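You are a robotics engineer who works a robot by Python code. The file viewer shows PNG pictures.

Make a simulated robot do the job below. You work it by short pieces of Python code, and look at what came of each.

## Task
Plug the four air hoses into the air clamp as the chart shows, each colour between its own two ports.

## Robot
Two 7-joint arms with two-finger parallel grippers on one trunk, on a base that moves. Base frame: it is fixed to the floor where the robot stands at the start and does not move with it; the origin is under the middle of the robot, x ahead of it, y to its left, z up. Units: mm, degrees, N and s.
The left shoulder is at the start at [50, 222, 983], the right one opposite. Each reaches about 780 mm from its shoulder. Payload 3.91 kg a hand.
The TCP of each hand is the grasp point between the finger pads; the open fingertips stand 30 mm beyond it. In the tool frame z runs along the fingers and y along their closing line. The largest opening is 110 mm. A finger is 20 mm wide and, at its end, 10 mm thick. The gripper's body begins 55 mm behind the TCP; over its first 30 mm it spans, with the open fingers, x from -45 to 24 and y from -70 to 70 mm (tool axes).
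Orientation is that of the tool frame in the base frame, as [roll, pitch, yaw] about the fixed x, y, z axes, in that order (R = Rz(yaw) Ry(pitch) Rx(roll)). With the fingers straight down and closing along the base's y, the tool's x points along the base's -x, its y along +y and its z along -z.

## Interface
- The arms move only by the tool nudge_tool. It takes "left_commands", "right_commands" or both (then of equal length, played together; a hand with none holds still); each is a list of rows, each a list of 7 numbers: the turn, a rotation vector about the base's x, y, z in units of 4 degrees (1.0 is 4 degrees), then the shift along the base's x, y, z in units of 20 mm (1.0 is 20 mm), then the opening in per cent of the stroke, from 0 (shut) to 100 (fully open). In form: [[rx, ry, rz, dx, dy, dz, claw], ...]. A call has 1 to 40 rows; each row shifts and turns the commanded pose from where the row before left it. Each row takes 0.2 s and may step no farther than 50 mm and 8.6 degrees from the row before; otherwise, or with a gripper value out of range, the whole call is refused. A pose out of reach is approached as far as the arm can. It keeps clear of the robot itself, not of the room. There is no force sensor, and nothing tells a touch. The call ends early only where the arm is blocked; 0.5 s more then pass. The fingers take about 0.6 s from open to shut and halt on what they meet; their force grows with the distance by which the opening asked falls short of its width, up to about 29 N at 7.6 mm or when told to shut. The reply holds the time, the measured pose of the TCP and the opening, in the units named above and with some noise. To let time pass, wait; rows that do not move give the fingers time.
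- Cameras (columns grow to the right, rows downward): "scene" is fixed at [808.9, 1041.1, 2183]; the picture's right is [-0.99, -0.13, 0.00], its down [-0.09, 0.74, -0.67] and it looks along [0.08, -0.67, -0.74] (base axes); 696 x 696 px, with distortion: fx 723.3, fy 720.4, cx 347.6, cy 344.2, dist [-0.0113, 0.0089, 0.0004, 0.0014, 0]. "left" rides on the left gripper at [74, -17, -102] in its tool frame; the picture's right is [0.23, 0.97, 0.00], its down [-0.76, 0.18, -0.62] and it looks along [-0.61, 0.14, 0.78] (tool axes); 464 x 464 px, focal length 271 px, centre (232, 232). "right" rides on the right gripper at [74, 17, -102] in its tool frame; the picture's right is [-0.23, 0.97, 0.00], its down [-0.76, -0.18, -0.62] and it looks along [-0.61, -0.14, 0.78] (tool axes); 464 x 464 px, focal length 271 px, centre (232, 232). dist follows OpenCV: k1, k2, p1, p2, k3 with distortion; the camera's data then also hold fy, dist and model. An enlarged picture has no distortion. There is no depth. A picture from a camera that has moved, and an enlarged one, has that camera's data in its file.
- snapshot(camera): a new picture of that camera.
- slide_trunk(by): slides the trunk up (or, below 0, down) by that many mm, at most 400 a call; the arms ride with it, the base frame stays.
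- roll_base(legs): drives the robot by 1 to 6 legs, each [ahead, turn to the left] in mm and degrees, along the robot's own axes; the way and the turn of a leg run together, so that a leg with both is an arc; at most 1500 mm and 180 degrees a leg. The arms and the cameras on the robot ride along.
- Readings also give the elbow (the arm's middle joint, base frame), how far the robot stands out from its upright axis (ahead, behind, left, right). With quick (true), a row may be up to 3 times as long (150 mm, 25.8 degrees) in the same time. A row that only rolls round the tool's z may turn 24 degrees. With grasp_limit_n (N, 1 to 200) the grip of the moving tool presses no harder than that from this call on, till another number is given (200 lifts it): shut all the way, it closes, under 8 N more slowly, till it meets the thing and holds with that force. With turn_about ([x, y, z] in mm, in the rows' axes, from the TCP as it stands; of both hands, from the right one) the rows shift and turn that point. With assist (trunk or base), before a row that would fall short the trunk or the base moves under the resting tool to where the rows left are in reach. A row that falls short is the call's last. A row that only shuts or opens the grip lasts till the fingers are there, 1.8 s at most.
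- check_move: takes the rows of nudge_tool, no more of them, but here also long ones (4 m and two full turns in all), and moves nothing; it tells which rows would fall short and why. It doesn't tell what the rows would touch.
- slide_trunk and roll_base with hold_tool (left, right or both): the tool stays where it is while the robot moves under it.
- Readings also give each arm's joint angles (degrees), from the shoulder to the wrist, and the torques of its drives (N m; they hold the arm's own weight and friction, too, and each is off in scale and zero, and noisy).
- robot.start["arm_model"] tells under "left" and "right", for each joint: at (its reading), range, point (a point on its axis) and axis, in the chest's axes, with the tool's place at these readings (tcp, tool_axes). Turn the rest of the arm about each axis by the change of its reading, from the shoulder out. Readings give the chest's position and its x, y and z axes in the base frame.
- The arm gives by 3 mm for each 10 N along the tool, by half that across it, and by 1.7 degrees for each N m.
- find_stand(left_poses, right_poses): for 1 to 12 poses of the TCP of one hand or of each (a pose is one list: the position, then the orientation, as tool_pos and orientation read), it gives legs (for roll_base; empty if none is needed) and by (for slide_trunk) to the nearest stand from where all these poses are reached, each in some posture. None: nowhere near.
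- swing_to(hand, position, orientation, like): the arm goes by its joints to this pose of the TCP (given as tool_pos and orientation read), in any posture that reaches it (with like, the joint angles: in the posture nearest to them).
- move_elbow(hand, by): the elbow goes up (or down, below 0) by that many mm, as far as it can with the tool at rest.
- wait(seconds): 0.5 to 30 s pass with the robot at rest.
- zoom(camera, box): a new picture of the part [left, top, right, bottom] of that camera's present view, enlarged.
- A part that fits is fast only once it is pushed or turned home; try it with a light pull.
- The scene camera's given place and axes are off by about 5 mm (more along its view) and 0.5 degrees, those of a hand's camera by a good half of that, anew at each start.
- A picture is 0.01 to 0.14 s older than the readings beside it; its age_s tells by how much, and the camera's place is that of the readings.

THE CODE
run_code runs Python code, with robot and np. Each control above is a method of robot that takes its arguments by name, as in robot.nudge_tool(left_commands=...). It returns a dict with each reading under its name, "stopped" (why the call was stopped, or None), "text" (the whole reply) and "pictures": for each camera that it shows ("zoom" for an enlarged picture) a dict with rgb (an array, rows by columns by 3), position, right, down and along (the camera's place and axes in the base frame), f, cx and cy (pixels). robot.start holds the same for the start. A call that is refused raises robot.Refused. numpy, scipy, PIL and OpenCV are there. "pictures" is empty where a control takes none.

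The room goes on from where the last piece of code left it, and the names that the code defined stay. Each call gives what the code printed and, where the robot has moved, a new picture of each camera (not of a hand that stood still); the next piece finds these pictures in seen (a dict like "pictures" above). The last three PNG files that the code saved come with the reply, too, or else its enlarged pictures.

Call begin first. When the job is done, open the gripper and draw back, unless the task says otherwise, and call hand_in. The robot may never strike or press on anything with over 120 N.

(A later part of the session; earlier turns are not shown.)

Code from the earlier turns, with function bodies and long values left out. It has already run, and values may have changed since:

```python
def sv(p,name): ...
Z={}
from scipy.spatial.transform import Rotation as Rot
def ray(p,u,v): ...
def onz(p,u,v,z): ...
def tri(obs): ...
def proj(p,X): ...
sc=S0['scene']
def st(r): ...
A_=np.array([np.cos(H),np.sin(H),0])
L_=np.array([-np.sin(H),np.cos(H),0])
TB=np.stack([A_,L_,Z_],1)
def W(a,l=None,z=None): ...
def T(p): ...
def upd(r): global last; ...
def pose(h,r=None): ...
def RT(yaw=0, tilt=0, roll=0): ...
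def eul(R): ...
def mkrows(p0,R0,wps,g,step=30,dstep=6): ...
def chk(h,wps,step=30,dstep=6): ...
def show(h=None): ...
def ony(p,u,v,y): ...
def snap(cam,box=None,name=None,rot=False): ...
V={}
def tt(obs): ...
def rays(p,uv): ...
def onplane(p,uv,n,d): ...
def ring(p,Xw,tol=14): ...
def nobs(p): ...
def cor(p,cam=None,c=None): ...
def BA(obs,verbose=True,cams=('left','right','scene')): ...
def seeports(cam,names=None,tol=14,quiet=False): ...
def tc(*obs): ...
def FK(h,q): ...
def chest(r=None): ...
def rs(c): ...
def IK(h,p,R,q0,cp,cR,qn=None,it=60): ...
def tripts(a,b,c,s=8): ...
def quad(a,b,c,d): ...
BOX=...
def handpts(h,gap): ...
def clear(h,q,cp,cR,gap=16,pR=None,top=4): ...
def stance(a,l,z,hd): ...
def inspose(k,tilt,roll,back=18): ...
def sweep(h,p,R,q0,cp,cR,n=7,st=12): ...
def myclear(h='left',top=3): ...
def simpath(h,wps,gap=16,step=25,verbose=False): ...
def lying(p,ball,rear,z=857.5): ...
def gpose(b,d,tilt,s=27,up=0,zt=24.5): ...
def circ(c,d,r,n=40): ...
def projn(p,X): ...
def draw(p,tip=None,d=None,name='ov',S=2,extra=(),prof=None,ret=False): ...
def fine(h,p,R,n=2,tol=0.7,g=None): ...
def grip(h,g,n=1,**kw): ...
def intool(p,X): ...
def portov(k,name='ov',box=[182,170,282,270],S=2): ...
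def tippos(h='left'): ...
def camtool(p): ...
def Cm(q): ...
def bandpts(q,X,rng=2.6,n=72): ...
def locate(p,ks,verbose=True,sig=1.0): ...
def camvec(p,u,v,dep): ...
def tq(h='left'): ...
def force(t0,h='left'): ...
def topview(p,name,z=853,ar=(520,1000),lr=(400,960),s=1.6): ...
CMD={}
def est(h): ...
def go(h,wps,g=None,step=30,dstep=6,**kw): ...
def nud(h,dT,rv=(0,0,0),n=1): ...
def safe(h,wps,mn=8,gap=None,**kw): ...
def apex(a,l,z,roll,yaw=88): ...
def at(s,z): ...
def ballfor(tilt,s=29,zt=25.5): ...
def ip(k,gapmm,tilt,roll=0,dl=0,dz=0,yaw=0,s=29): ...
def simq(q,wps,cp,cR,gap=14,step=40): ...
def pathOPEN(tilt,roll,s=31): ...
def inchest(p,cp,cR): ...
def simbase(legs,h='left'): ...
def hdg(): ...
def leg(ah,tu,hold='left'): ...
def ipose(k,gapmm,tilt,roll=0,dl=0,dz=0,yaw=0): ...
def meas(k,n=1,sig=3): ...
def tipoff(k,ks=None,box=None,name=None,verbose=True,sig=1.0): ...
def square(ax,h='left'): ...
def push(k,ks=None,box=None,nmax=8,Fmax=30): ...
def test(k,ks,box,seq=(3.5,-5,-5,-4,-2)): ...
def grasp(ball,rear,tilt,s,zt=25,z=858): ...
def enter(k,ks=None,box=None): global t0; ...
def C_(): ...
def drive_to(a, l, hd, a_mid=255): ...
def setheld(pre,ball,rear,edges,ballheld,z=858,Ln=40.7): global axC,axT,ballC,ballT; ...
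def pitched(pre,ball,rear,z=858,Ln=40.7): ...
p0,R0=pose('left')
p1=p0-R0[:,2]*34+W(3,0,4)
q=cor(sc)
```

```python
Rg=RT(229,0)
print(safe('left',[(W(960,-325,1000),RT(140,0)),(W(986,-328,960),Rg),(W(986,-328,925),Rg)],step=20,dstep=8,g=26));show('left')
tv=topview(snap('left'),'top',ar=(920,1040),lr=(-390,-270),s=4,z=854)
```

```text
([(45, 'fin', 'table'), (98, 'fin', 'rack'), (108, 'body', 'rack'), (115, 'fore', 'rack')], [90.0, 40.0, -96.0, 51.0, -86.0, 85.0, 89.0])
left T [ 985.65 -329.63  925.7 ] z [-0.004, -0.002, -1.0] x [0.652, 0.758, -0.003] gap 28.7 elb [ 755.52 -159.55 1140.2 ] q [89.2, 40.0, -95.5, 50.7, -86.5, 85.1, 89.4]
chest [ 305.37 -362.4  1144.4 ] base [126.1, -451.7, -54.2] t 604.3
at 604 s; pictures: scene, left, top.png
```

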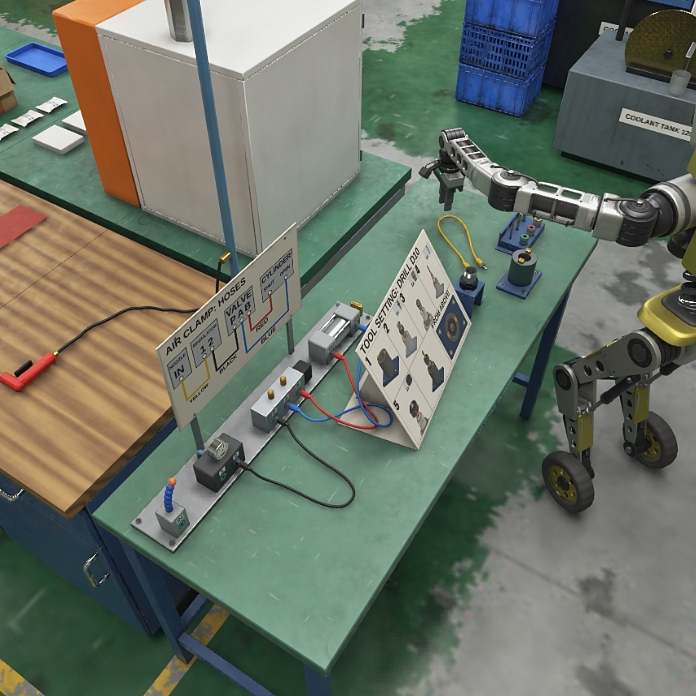

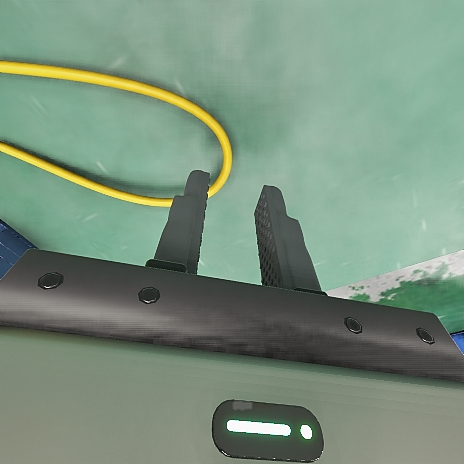

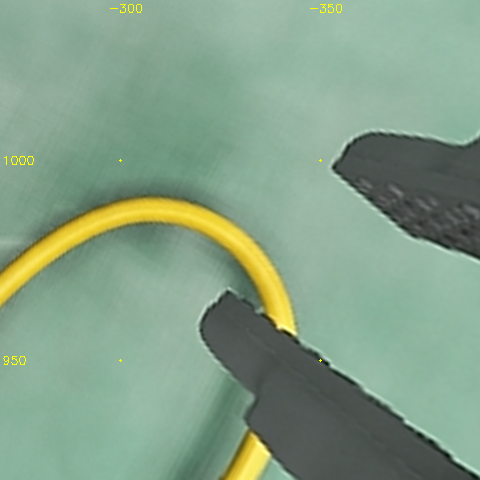

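```python
safe('left',[(W(982,-327,892),Rg)],step=12);go('left',[(W(982,-327,880.5),Rg)],step=6);print(T(pose('left')[0]))
print(grip('left',0))
print(safe('left',[(W(980,-327,930),Rg),(W(965,-315,1010),Rg)],step=10));show('left')
```

```text
[ 982.51 -326.9   880.4 ]
5.5
([(25, 'fin', 'table'), (102, 'body', 'rack'), (104, 'fore', 'rack'), (110, 'body', 'table')], [98.0, 46.0, -94.0, 61.0, -86.0, 95.0, 94.0])
left T [ 965.25 -315.2  1010.8 ] z [-0.004, -0.002, -1.0] x [0.652, 0.758, -0.003] gap 5.5 elb [ 750.41 -128.5  1170.4 ] q [97.9, 46.0, -93.1, 60.9, -86.3, 95.0, 93.7]
chest [ 305.37 -362.4  1144.4 ] base [126.1, -451.7, -54.2] t 611.7
at 612 s; pictures: scene, left
```

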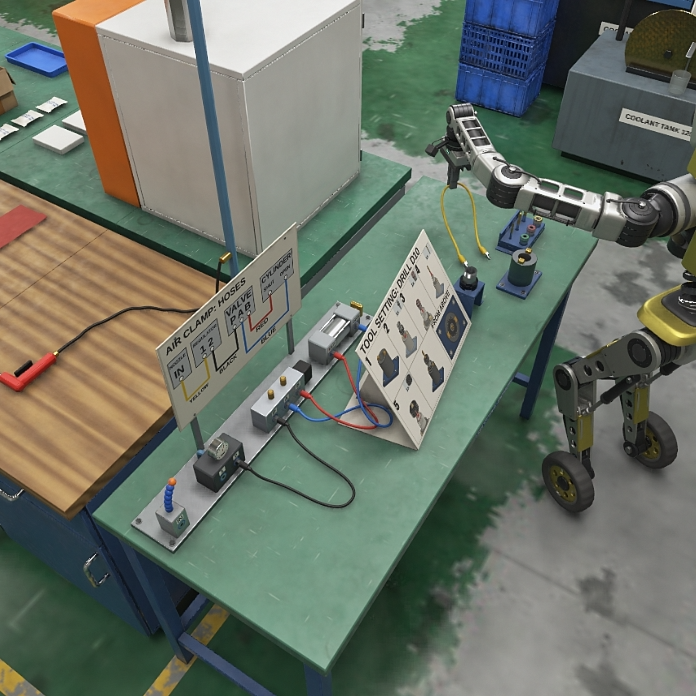

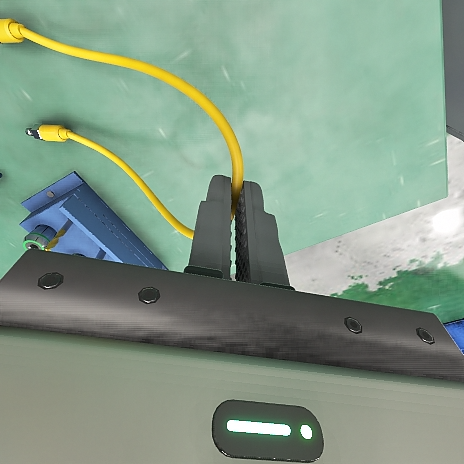

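```python
upd(robot.slide_trunk(by=90,hold_tool='left'));CMD.clear()
print(safe('left',[(W(940,-295,1090),Rg),(W(905,-265,1150),Rg),(W(895,-260,1180),RT(229,-8,8))],step=8,dstep=3));upd(robot.wait(seconds=4));show('left')
def lean(yaw,deg): return Rot.from_rotvec(-L_*deg,degrees=True).as_matrix()@RT(yaw,0)
w=[(W(895,-260,1195),lean(160,18)),(W(895,-260,1215),lean(85,25)),(W(880,-270,1320),lean(80,45))]
print(simpath('left',w),chk('left',w))
```

```text
([(134, 'fin', 'rack'), (136, 'body', 'rack'), (150, 'fin', 'table'), (188, 'upper', 'card')], [110.0, 65.0, -91.0, 94.0, -90.0, 101.0, 107.0])
left T [ 894.04 -260.69 1180.2 ] z [0.199, 0.015, -0.98] x [0.636, 0.758, 0.141] gap 5.5 elb [ 704.2  -35.3 1283.8] q [109.5, 65.1, -90.4, 94.8, -90.8, 101.2, 107.4]
chest [ 305.2  -361.81 1235.2 ] base [126.1, -451.7, -54.2] t 624.0
([(188, 'fin', 'rack'), (198, 'upper', 'card'), (201, 'fore', 'card'), (247, 'fin', 'fixture')], [125.0, 65.0, -87.0, 110.0, -108.0, 103.0, -35.0]) every row is in reach
at 625 s; pictures: scene, right, left
```

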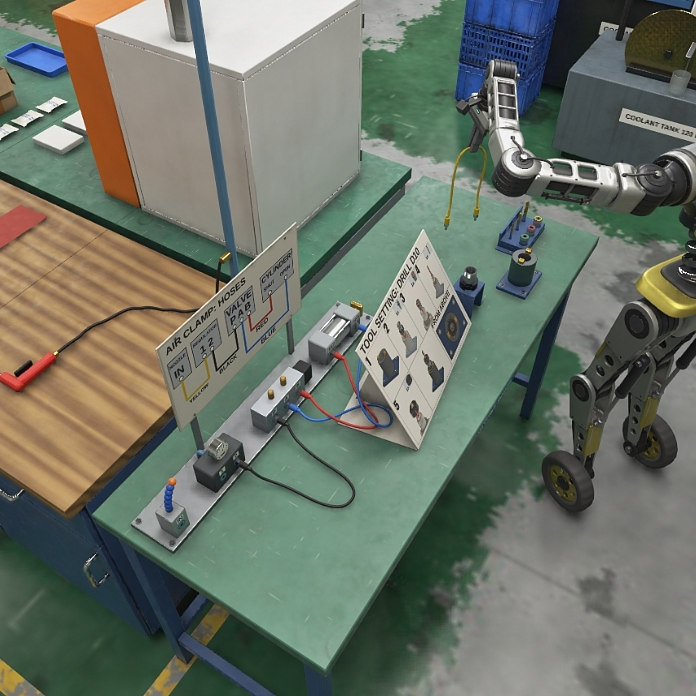

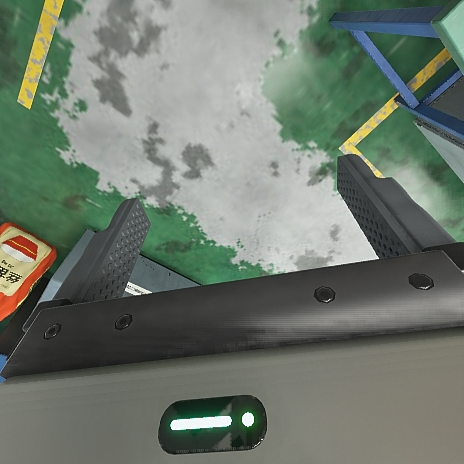

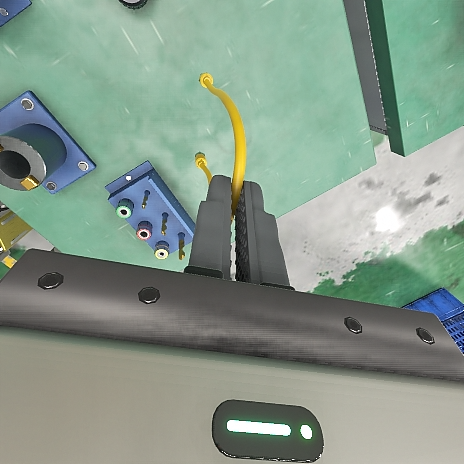

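```python
print(safe('left',w,step=8,dstep=3));upd(robot.wait(seconds=3))
Rz=lambda a:Rot.from_euler('z',a,degrees=True).as_matrix()
for tgt in [(700,-420,1325),(730,-420,1325)]:
    w2=[(W(*tgt),Rz(-35)@lean(80,42))]
    print(tgt,simpath('left',w2),chk('left',w2)[:150])
```

```text
([(190, 'fin', 'rack'), (198, 'upper', 'card'), (201, 'fore', 'card'), (250, 'fin', 'fixture')], [125.0, 65.0, -87.0, 110.0, -108.0, 103.0, -35.0])
(700, -420, 1325) ([(232, 'upper', 'card'), (235, 'fore', 'card'), (275, 'upper', 'fixture'), (288, 'upper', 'chuck')], [128.0, 47.0, -76.0, 124.0, -86.0, 97.0, -27.0]) every row is in reach
(730, -420, 1325) ([(232, 'upper', 'card'), (235, 'fore', 'card'), (275, 'upper', 'fixture'), (288, 'upper', 'chuck')], [126.0, 49.0, -78.0, 121.0, -88.0, 95.0, -33.0]) every row is in reach
at 645 s; pictures: scene, left
```

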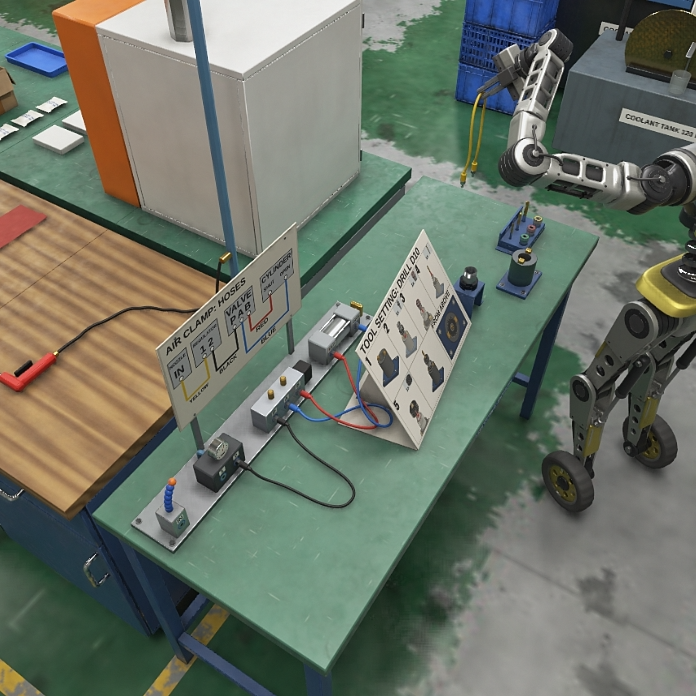

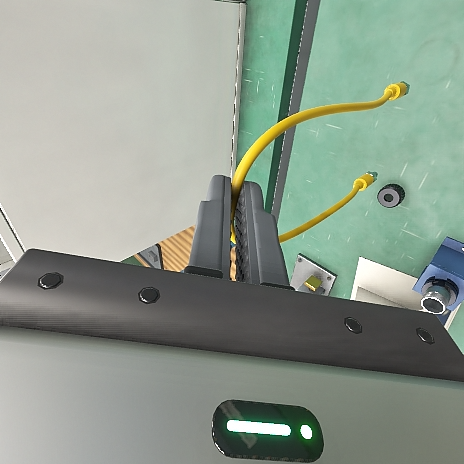

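```python
print(safe('left',[(W(700,-420,1325),Rz(-35)@lean(80,40))],step=8,dstep=3));upd(robot.wait(seconds=3))
leg(-100,0,None);upd(robot.wait(seconds=2))
leg(0,-90-hdg(),None);upd(robot.wait(seconds=2))
leg(C_()[1]-610,0,None);upd(robot.wait(seconds=3));show('left')
```

```text
([(232, 'upper', 'card'), (235, 'fore', 'card'), (275, 'upper', 'fixture'), (288, 'upper', 'chuck')], [128.0, 47.0, -76.0, 123.0, -84.0, 97.0, -28.0])
(-100, 0) chest [ 220. -312. 1234.] hd -29.7 tool [ 614. -372. 1327.] elb [ 617.  -52. 1373.] [128.0, 47.0, -76.0, 122.0, -83.0, 97.0, -28.0]
(0, -60) chest [ 218. -313. 1234.] hd -89.5 tool [ 363. -684. 1328.] elb [ 642. -533. 1372.] [128.0, 47.0, -76.0, 122.0, -83.0, 97.0, -28.0]
(-923, 0) chest [ 214.  607. 1234.] hd -90.0 tool [ 359.  236. 1326.] elb [ 641.  389. 1373.] [128.0, 47.0, -76.0, 122.0, -83.0, 97.0, -28.0]
left T [ 358.59  236.17 1325.7 ] z [-0.067, -0.636, -0.768] x [-0.967, 0.23, -0.106] gap 5.5 elb [ 641.18  389.46 1372.6 ] q [127.9, 46.7, -76.3, 122.1, -83.4, 97.3, -28.4]
chest [ 213.52  606.9  1234.2 ] base [452.4, 461.4, -115.0] t 672.5
at 673 s; pictures: scene, right, left
```

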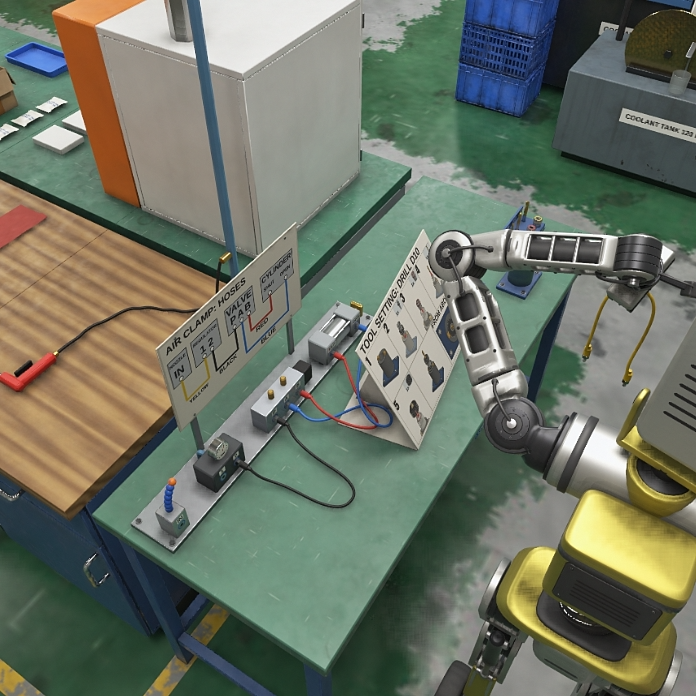

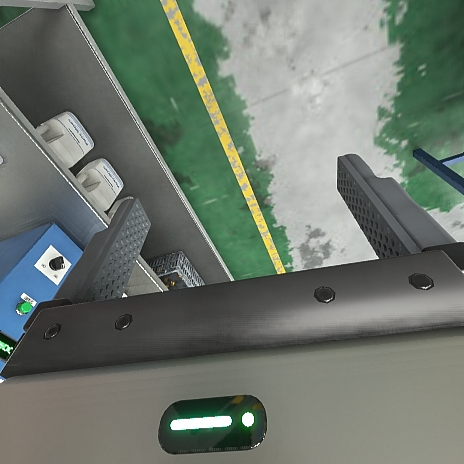

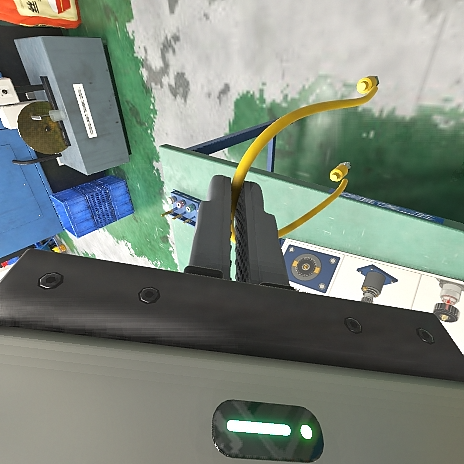

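```python
leg(0,-15-hdg(),None);upd(robot.wait(seconds=2));leg((305-C_()[0])/np.cos(np.radians(15)),0,None);upd(robot.wait(seconds=2))
print(safe('left',[(W(780,810,1260),lean(75,33)),apex(875,818,1160,-22,74)],step=8,dstep=3));upd(robot.wait(seconds=8));show('left')
snap('left',[200,30,400,230],'a');snap('scene',[140,430,300,590],'b')
```

```text
(0, 75) chest [ 214.  607. 1234.] hd -15.5 tool [ 610.  647. 1327.] elb [ 535.  961. 1371.] [128.0, 47.0, -76.0, 122.0, -83.0, 97.0, -28.0]
(95, 0) chest [ 305.  581. 1234.] hd -15.4 tool [ 701.  623. 1326.] elb [ 634.  936. 1368.] [128.0, 47.0, -76.0, 122.0, -83.0, 97.0, -28.0]
([(133, 'body', 'chart'), (154, 'fin', 'chart'), (169, 'fin', 'pipe'), (190, 'cam', 'chart')], [110.0, 72.0, -90.0, 100.0, -91.0, 88.0, -62.0])
left T [ 867.54  821.18 1183.4 ] z [0.365, -0.105, -0.925] x [-0.277, -0.961, 0.0] gap 5.5 elb [ 589.57 1020.7  1271.7 ] q [106.7, 71.5, -87.0, 99.6, -92.0, 88.0, -62.6]
chest [ 306.68  581.49 1236.  ] base [526.0, 395.5, -40.4] t 703.6
at 704 s; pictures: scene, right, left, a.png, b.png
```

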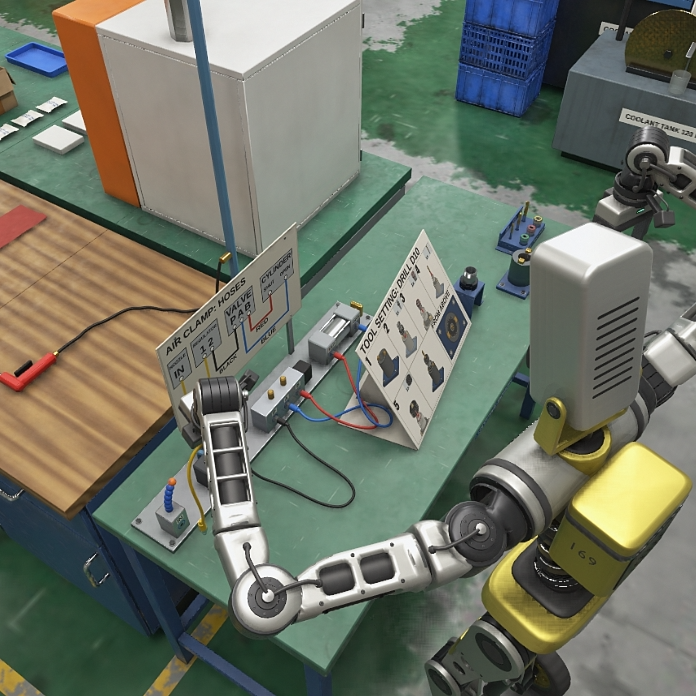

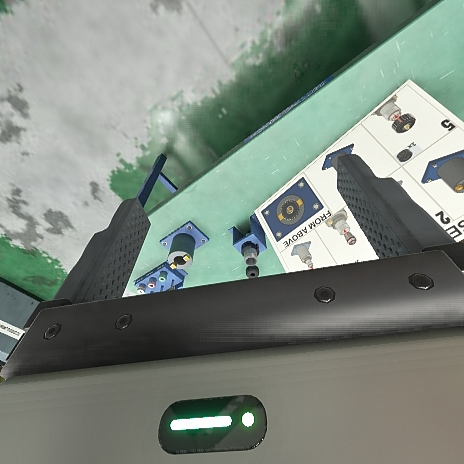

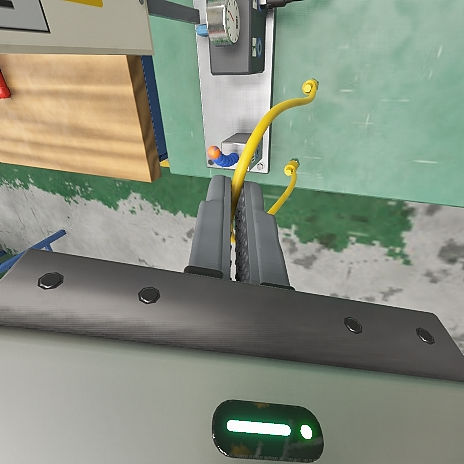

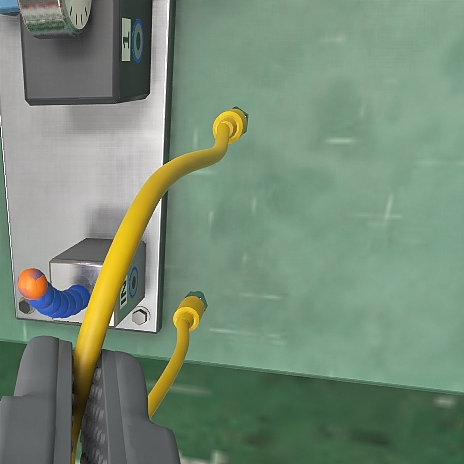

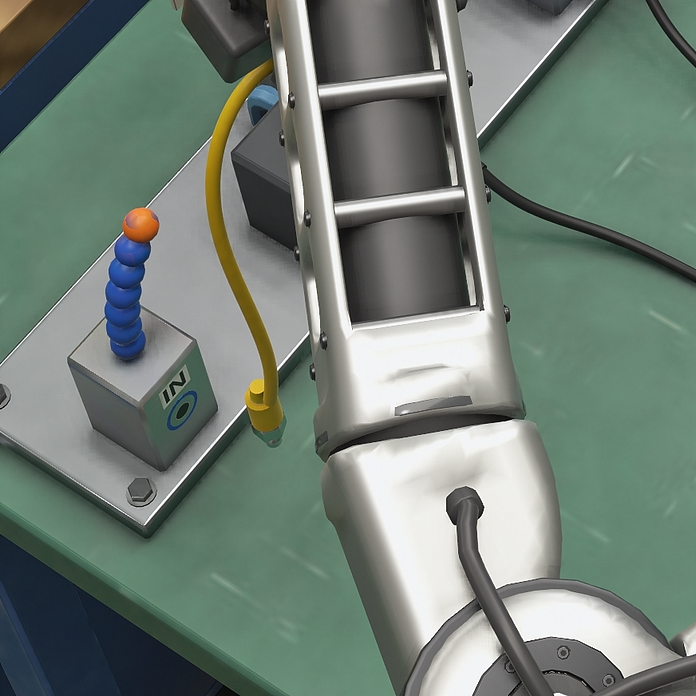

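```python
print(tc(('a',197,304),('b',268,430)))
w=[apex(888,814,1104,-15,72),apex(815,793,1090,-10,72),apex(755,780,1063,-5,72)]
print(safe('left',w,step=8,dstep=3));upd(robot.wait(seconds=1));show('left')
```

```text
(array([892.12, 871.05, 929.28]), [3.3, 3.3])
([(107, 'body', 'chart'), (116, 'fin', 'pipe'), (139, 'fin', 'chart'), (157, 'cam', 'chart')], [100.0, 74.0, -92.0, 120.0, -87.0, 91.0, -47.0])
left T [ 753.05  781.58 1088.5 ] z [0.083, -0.031, -0.996] x [-0.309, -0.951, 0.003] gap 5.5 elb [ 579.85 1028.3  1251.8 ] q [103.3, 74.4, -95.0, 119.9, -86.3, 91.1, -47.2]
chest [ 305.79  581.52 1230.9 ] base [526.0, 395.5, -40.4] t 714.9
at 715 s; pictures: scene, left
```

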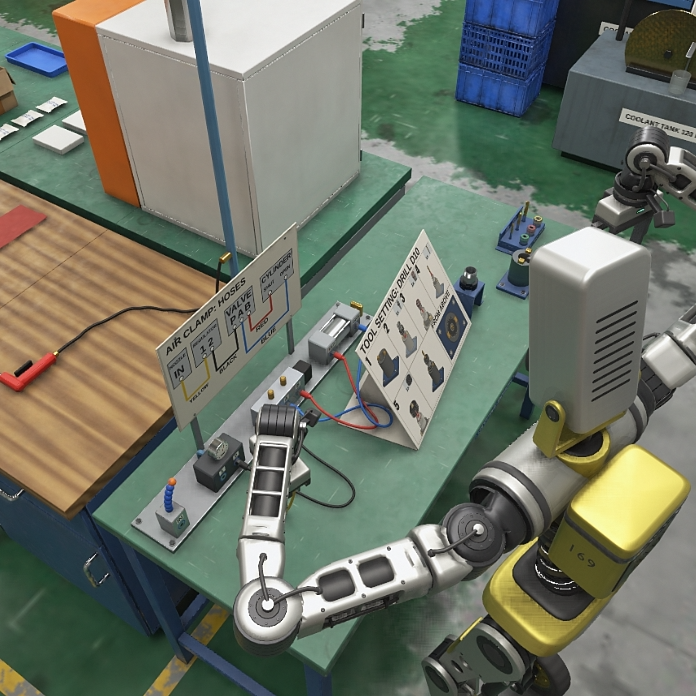

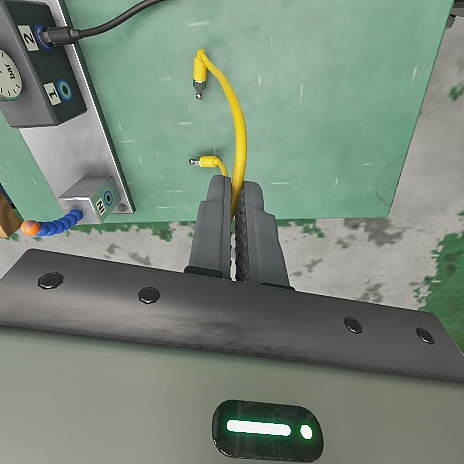

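```python
w=[apex(700,785,1015,5,74),apex(655,795,958,12,76),apex(625,803,900,14,78),apex(608,806,865,12,78)]
print(safe('left',w,step=8,dstep=3))
grip('left',26);p0,R0=pose('left')
print(safe('left',[(p0-R0[:,2]*50,R0),(W(740,800,1000),RT(40,0,5)),(W(800,790,1080),RT(10,0,0))]));show('left')
tv=topview(snap('left'),'top',ar=(640,960),lr=(640,960),s=2.5,z=858)
```

```text
([(9, 'fin', 'table'), (81, 'body', 'table'), (125, 'cam', 'table'), (183, 'fore', 'table')], [79.0, 78.0, -115.0, 130.0, -105.0, 71.0, -32.0])
([(31, 'fin', 'table'), (104, 'body', 'table'), (146, 'fin', 'pipe'), (149, 'cam', 'table')], [100.0, 68.0, -95.0, 105.0, -85.0, 93.0, -117.0])
left T [ 801.24  788.72 1080.5 ] z [-0.001, -0.002, -1.0] x [-0.985, -0.172, 0.002] gap 28.2 elb [ 613.05 1005.38 1252.4 ] q [97.9, 67.2, -93.2, 104.5, -86.1, 93.1, -117.5]
chest [ 305.34  582.96 1234.2 ] base [526.0, 395.5, -40.4] t 726.7
at 727 s; pictures: scene, left, top.png
```

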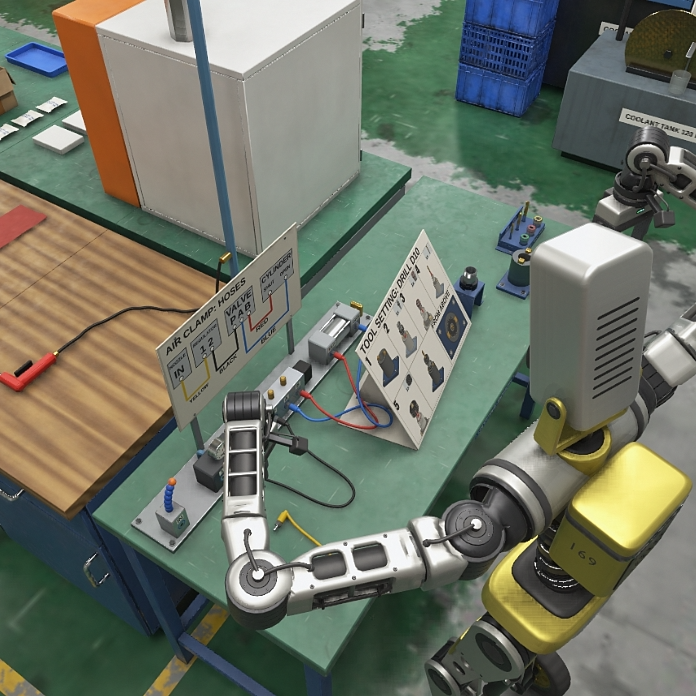

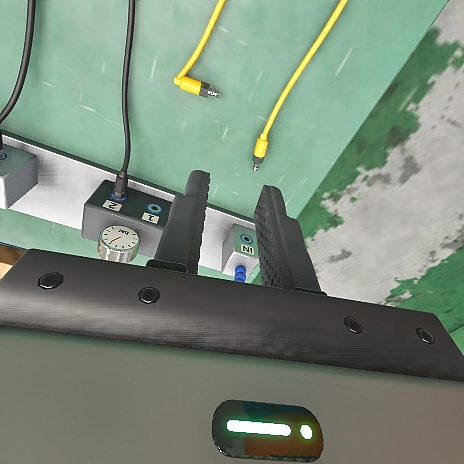

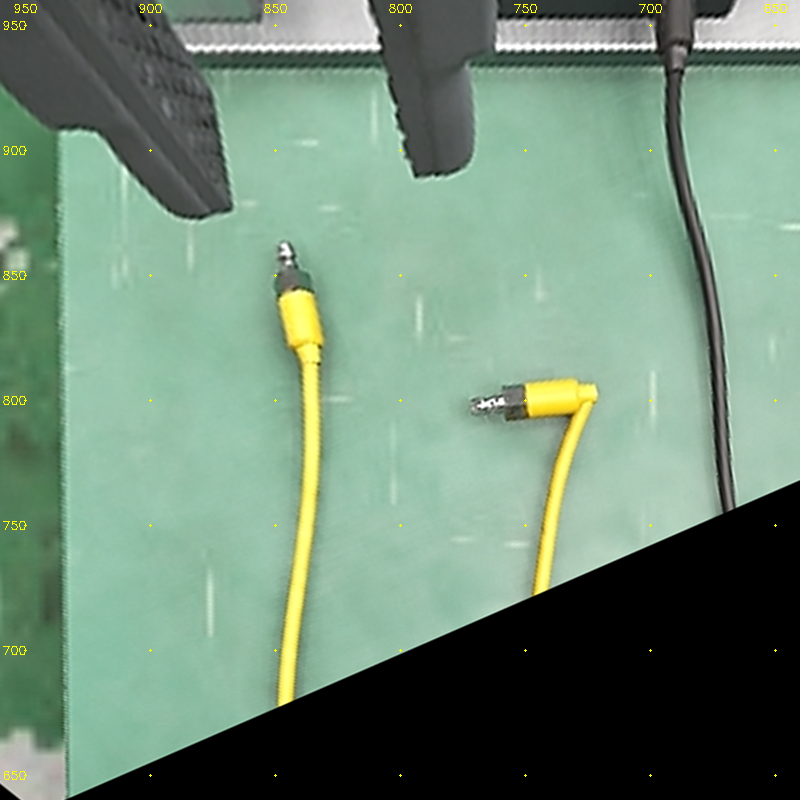

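```python
for k in ('1','IN'): print(k,meas(k))
b=tv(478,406);r_=tv(580,396);d=(b-r_)/np.linalg.norm(b-r_);print(b,np.degrees(np.arctan2(d[1],d[0])))
c=b-d*27;dd=np.array([np.cos(np.radians(72)),np.sin(np.radians(72)),0])
print(safe('left',[gpose(c,dd,12,s=0,up=35,zt=25)],g=29,step=20));show('left')
snap('left',[182,125,282,225],'pre')
```

```text
loc [ 1.29 -0.93 -3.49] {'1': 72} rms 0.05
1 [944.21 743.23 896.49]
loc [ 1.07 -0.43 -2.45] {'IN': 72} rms 0.05
IN [944.23 872.73 895.45]
[797.6 768.8 858. ] 95.59933933652057
([(35, 'fin', 'table'), (89, 'body', 'gauge'), (94, 'body', 'reg'), (114, 'fin', 'reg')], [81.0, 50.0, -103.0, 101.0, -108.0, 81.0, -38.0])
left T [796.28 731.45 914.7 ] z [0.061, 0.194, -0.979] x [-0.301, -0.932, -0.203] gap 32.3 elb [ 665.32  937.52 1199.9 ] q [81.4, 50.3, -103.6, 100.9, -107.2, 80.4, -37.9]
chest [ 306.55  579.88 1230.9 ] base [526.0, 395.5, -40.4] t 729.8
at 730 s; pictures: scene, left, pre.png
```

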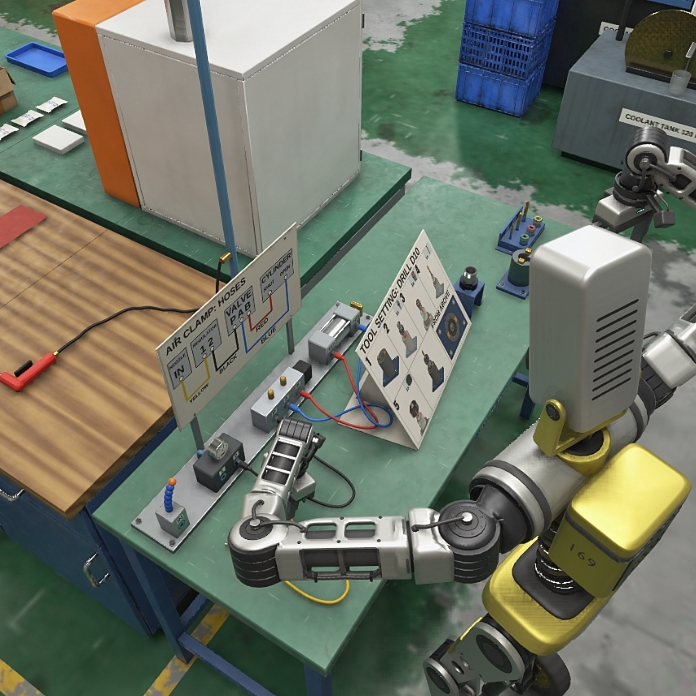

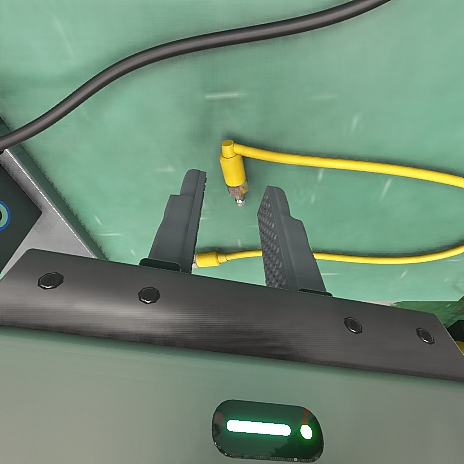

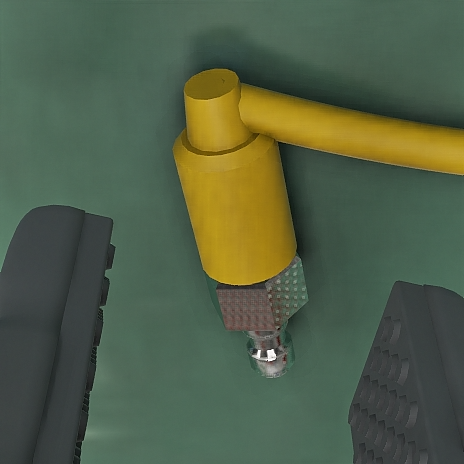

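```python
B,d,ph,yaw=pitched('pre',(272,355),(222,140));print(B,ph,yaw)
c=B-d*27.5;c[2]=858
ya=yaw-22;dd=np.array([np.cos(np.radians(ya)),np.sin(np.radians(ya)),0]);nn=np.array([-dd[1],dd[0],0])
for uv in [(280,138),(350,157),(420,168),(460,174)]:
    X=T(onz(cor(V['pre']),*uv,855))-c;print('hose edge along,lat',round(X@dd,1),round(X@nn,1))
pg,Rg=gpose(c,dd,12,s=0,zt=25)
safe('left',[(pg-Rg[:,2]*12,Rg)],step=10);safe('left',[(pg,Rg)],step=5);show('left')
snap('left',[182,160,282,260],'pre0')
for g in (22,17,12): print(grip('left',g,n=2))
print(grip('left',0));upd(robot.wait(seconds=0.5))
snap('left',[182,160,282,260],'held0')
```

```text
[795.94 768.93 857.67] 2.0999999999999575 95.97687742078762
hose edge along,lat -11.5 3.0
hose edge along,lat -10.7 12.9
hose edge along,lat -11.2 22.7
hose edge along,lat -11.5 28.3
left T [799.72 737.8  880.8 ] z [0.06, 0.196, -0.979] x [-0.271, -0.94, -0.204] gap 32.4 elb [ 665.64  934.47 1180.2 ] q [77.5, 49.3, -104.7, 97.3, -109.8, 76.6, -36.9]
chest [ 306.64  579.93 1230.9 ] base [526.0, 395.5, -40.4] t 732.5
24.3
18.2
14.1
13.1
at 736 s; pictures: scene, left, pre0.png, held0.png
```

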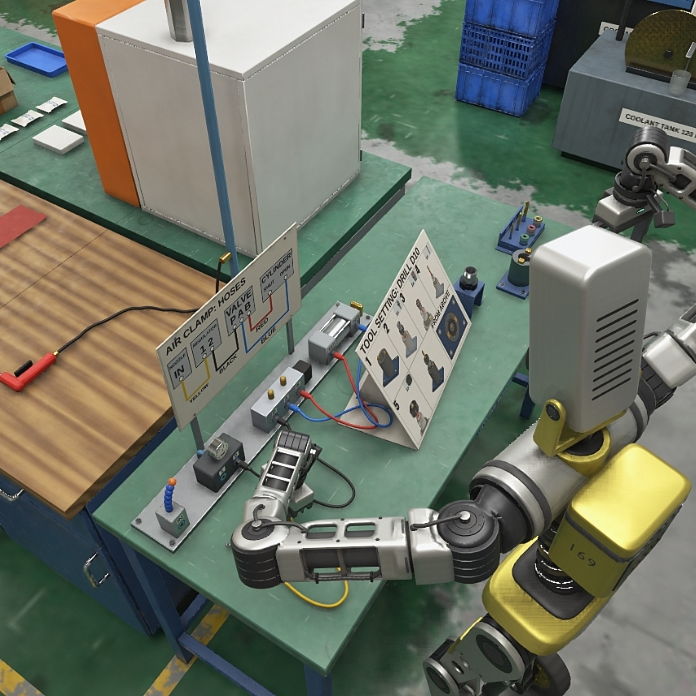

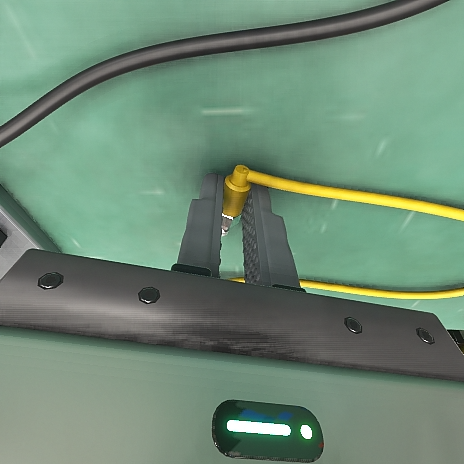

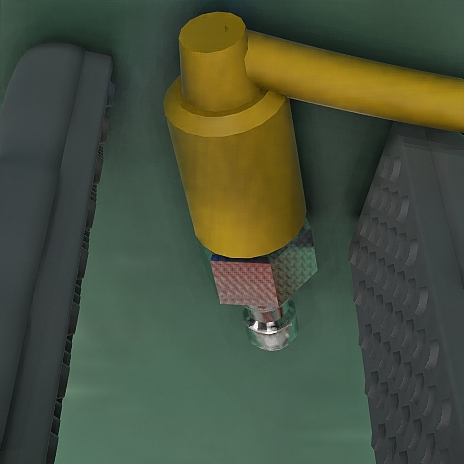

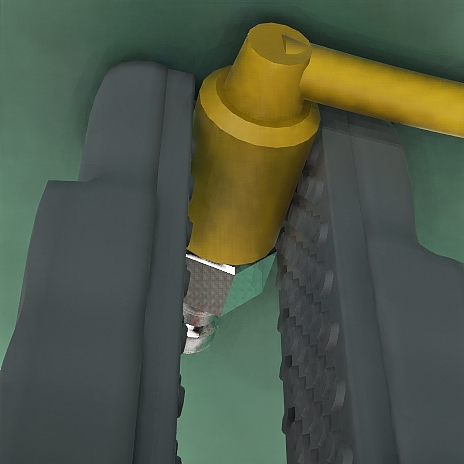

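```python
tl=setheld('held0',(189,329),(261,94),[(193,160),(309,185)],(189,329))
p0,R0=est('left')
print(safe('left',[(p0+W(0,0,35),R0),(W(840,750,925),RT(30,tl)),ipose('1',14,tl,-3,dz=3,dl=25)],step=8,dstep=4));show('left')
snap('left',[182,160,282,260],'held1')
print(meas('1'))
```

```text
len(ph) [(-8, np.float64(37.1)), (-4, np.float64(39.3)), (0, np.float64(41.7)), (4, np.float64(44.4)), (8, np.float64(47.2))]
pitch -1.6000000000000476 dia 13.935551143709436 dep 169.33374128299826 ballT [-25.8    0.42  28.65] tilt 10.589055060056046
([(17, 'fin', 'table'), (30, 'body', 'gauge'), (31, 'body', 'pipe'), (33, 'fin', 'reg')], [83.0, 54.0, -103.0, 83.0, -98.0, 61.0, -133.0])
left T [897.95 768.49 920.  ] z [0.184, -0.048, -0.982] x [-0.983, -0.014, -0.184] gap 13.1 elb [ 654.7   956.28 1204.2 ] q [81.2, 53.9, -101.7, 82.1, -99.1, 61.2, -132.3]
chest [ 306.32  582.75 1235.6 ] base [526.0, 395.5, -40.4] t 741.8
loc [ 0.51 -0.19  0.46] {'1': 33} rms 0.021
[944.99 742.49 892.54]
at 742 s; pictures: scene, left, held1.png
```

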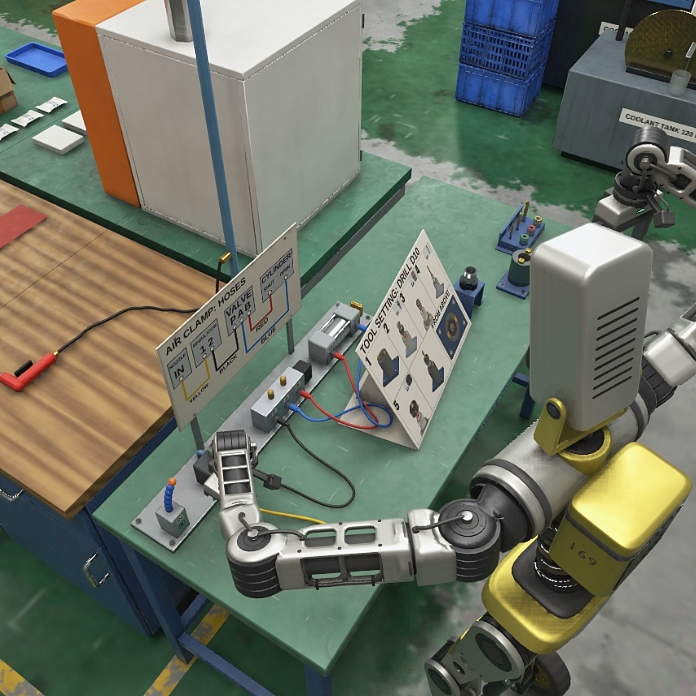

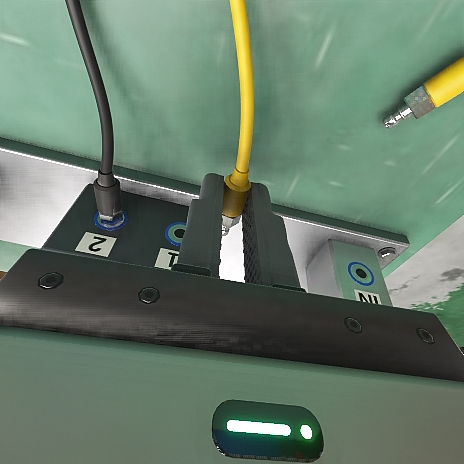

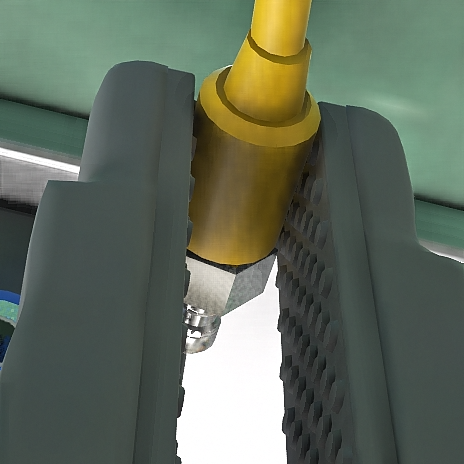

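```python
print('gauge centre',tc((Z['clamp'],356,282),('L2b',196,372),('L1z',232,383)))
print('pipe tip',tc((Z['clamp'],182,388),('L2b',337,451),('L1z',341,442)))
print('pipe base',tc((Z['clamp'],172,484),('L2b',363,401),('L1z',365,399)))
print('pipe mid',tc((Z['clamp'],169,428),('L2b',356,430),('L1z',356,425)))
print(simpath('left',[ipose('1',5,tl,-3),ipose('1',-13,tl,-3)],13))
```

```text
gauge centre (array([953.45, 721.27, 962.58]), [4.7, 1.2, 4.6])
pipe tip (array([ 965.14,  847.2 , 1004.61]), [2.5, 1.9, 3.2])
pipe base (array([965.  , 872.5 , 942.68]), [4.0, 2.4, 4.2])
pipe mid (array([965.55, 862.87, 980.03]), [1.0, 3.5, 2.9])
([(6, 'fin', 'reg'), (13, 'body', 'gauge'), (21, 'fin', 'gauge'), (34, 'fin', 'table')], [81.0, 46.0, -101.0, 73.0, -97.0, 62.0, -135.0])
at 742 s; pictures: none, as the robot has not moved
```

```python
q=cor(Z['clamp'])
g=onplane(q,[(357,282)],L_,719.8)@TB;print('gauge centre',g)
rim=onplane(q,[(372,252),(377,265),(338,311),(335,296),(360,252)],A_,g[0,0])@TB;print(rim,np.linalg.norm(rim-g,axis=1))
print('reg top edge',onplane(q,[(330,374),(425,254)],A_,945.5)@TB)
print('pipe base',onplane(q,[(172,486)],L_,872.3)@TB)
pb=onplane(q,[(172,486)],L_,872.3)@TB
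print('pipe',onplane(q,[(169,450),(171,425),(182,388)],A_,pb[0,0])@TB)
print('nozzle top edge',onplane(q,[(184,530),(228,483)],A_,945.3)@TB)
```

```text
gauge centre [[957.18 719.8  949.6 ]]
[[957.18 703.75 960.69]
 [957.18 702.1  945.34]
 [957.18 738.54 943.02]
 [957.18 738.1  958.03]
 [957.18 712.64 971.47]] [19.51 18.21 19.86 20.15 23.01]
reg top edge [[945.5  764.73 920.09]
 [945.5  673.7  931.24]]
pipe base [[968.75 872.3  928.63]]
pipe [[968.75 866.49 959.2 ]
 [968.75 860.16 976.6 ]
 [968.75 846.23 995.5 ]]
nozzle top edge [[945.3  888.82 927.33]
 [945.3  852.84 925.33]]
at 742 s; pictures: none, as the robot has not moved
```

```python
BOX['pipe']=((960,838,925),(978,881,1005));BOX['nozzle']=((946,851,860),(992,892,928))
print(safe('left',[ipose('1',5,tl,-3,dl=-3)],step=8,dstep=3));print(myclear())
enter('1')
```

```text
([(20, 'body', 'gauge'), (24, 'fin', 'reg'), (34, 'fin', 'table'), (38, 'fin', 'gauge')], [81.0, 49.0, -101.0, 79.0, -99.0, 62.0, -131.0])
[(20, 'body', 'gauge'), (24, 'fin', 'reg'), (33, 'fin', 'table')]
loc [ 1.17 -0.17  0.77] {'1': 34} rms 0.026
tip-port [-3.06 -2.43 -0.97] axis [1.   0.01 0.  ]
loc [ 0.37 -0.29  0.05] {'1': 31} rms 0.028
tip-port [-1.5  -1.29  0.19] axis [1. 0. 0.]
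loc [ 1.48 -0.69  1.27] {'1': 27} rms 0.042
tip-port [-1.82  0.05  0.58] axis [1.   0.01 0.  ]
loc [ 0.92 -0.    0.79] {'1': 27} rms 0.028
tip-port [0.49 0.26 0.35] axis [1.   0.01 0.  ]
F [-0.49  0.11  0.73]
loc [0.02 0.82 0.11] {'1': 27} rms 0.047
tip-port [ 4.39 -0.11 -0.27] axis [1. 0. 0.]
F [ 2.21  1.71 -0.15]
at 747 s; pictures: scene, left, ov0.png, ov1.png, ov2.png
```

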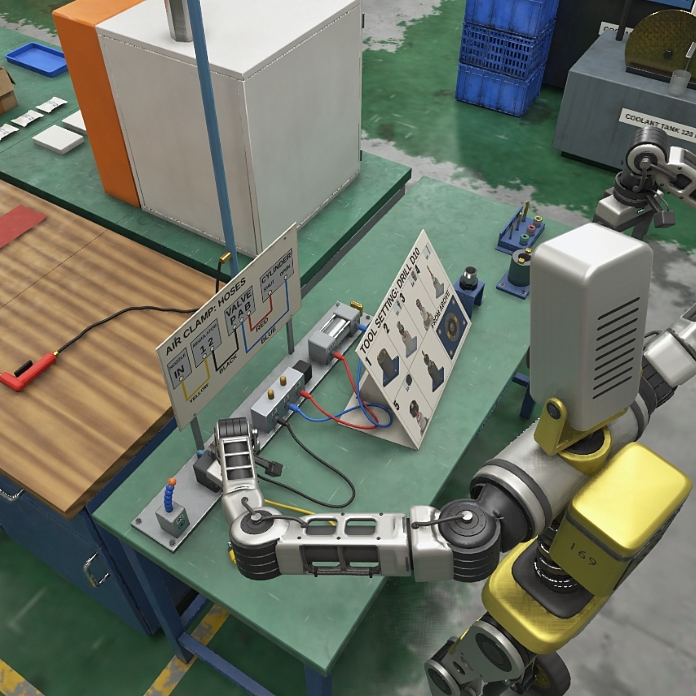

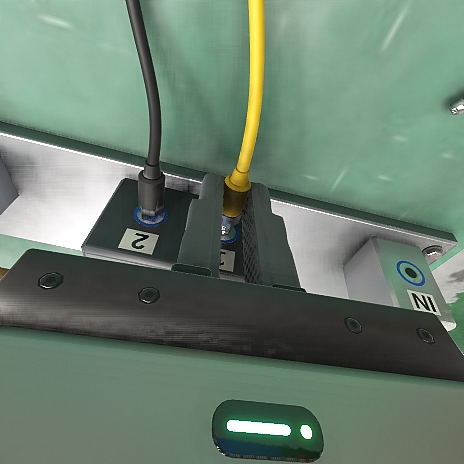

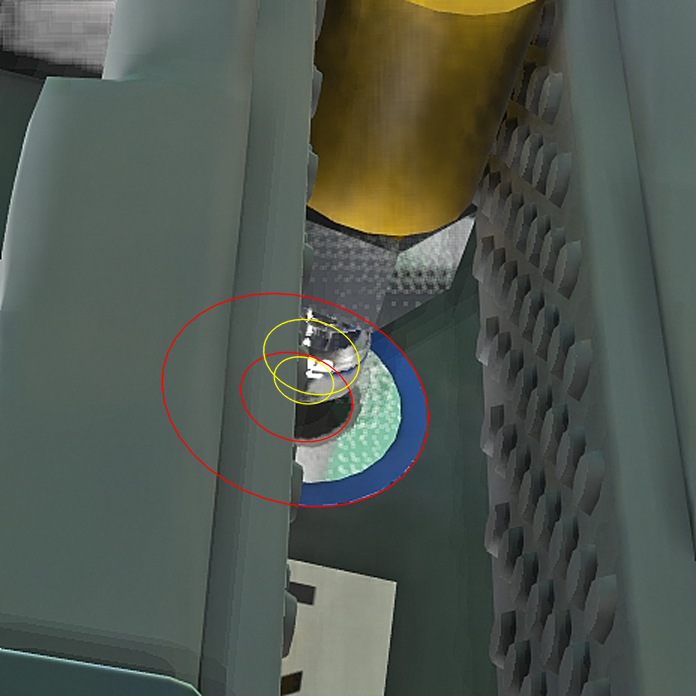

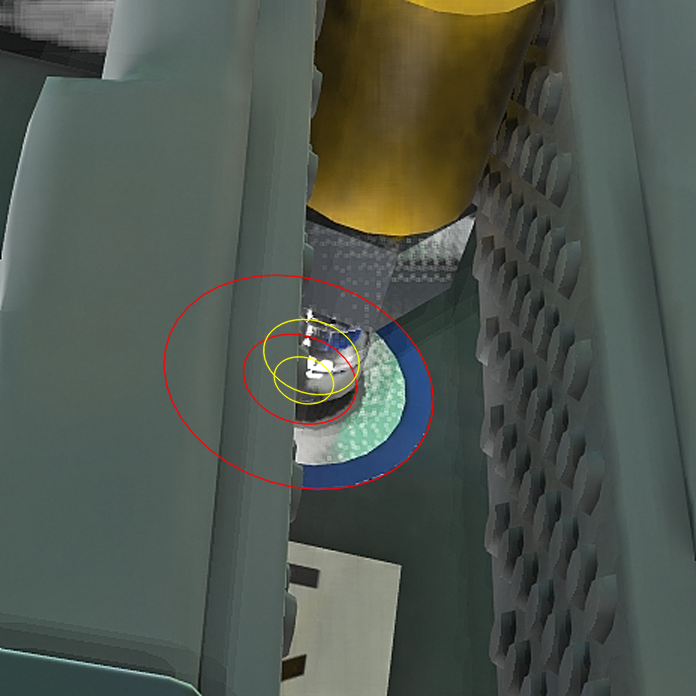

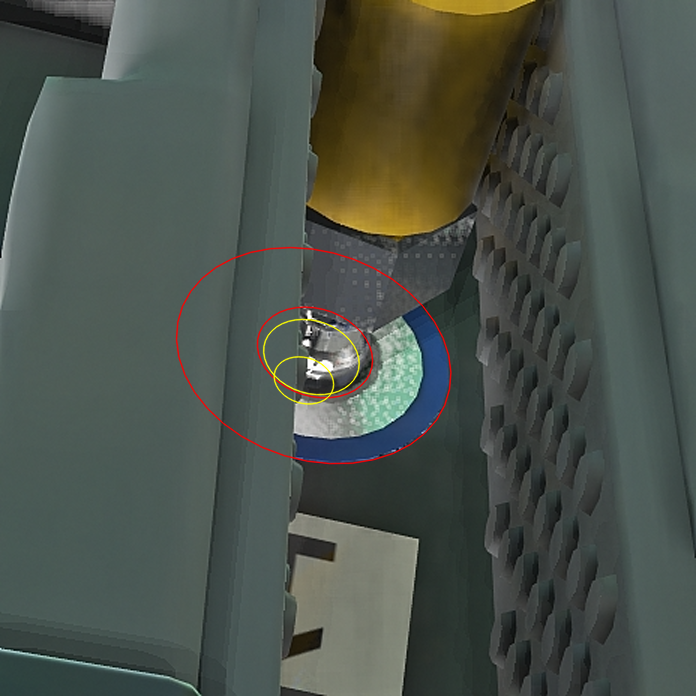

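```python
nud('left',[0,-0.5,0])
e,F=push('1',Fmax=26)
if e[0]>12: test('1',['1'],None,seq=(2,-5,-5,-4,-2,-2))
```

```text
3.5 [ 5.44 -0.25  0.22] F [5.05 0.45 1.1 ]
7.0 [ 8.08 -0.24  0.4 ] F [6.7  1.34 1.13]
10.5 [ 8.97 -0.25  0.53] F [11.65  0.01 -0.04]
no ring
14.0 [13.25 -0.3  -0.13] F [11.42 -0.03  0.73]
no ring
2 [14.02 -0.2   0.28] F [12.74  0.51  1.35]
-5 [14.47 -0.06 -0.04] F [4.2  2.59 0.79]
-5 [14.18 -0.06  0.27] F [-6.93  1.08  0.6 ]
-4 [11.88 -0.26  1.26] F [-11.88   0.86   1.01]
relaxed [-0.05  0.43 -0.25]
at 757 s; pictures: scene, left, ov.png, pulled.png
```

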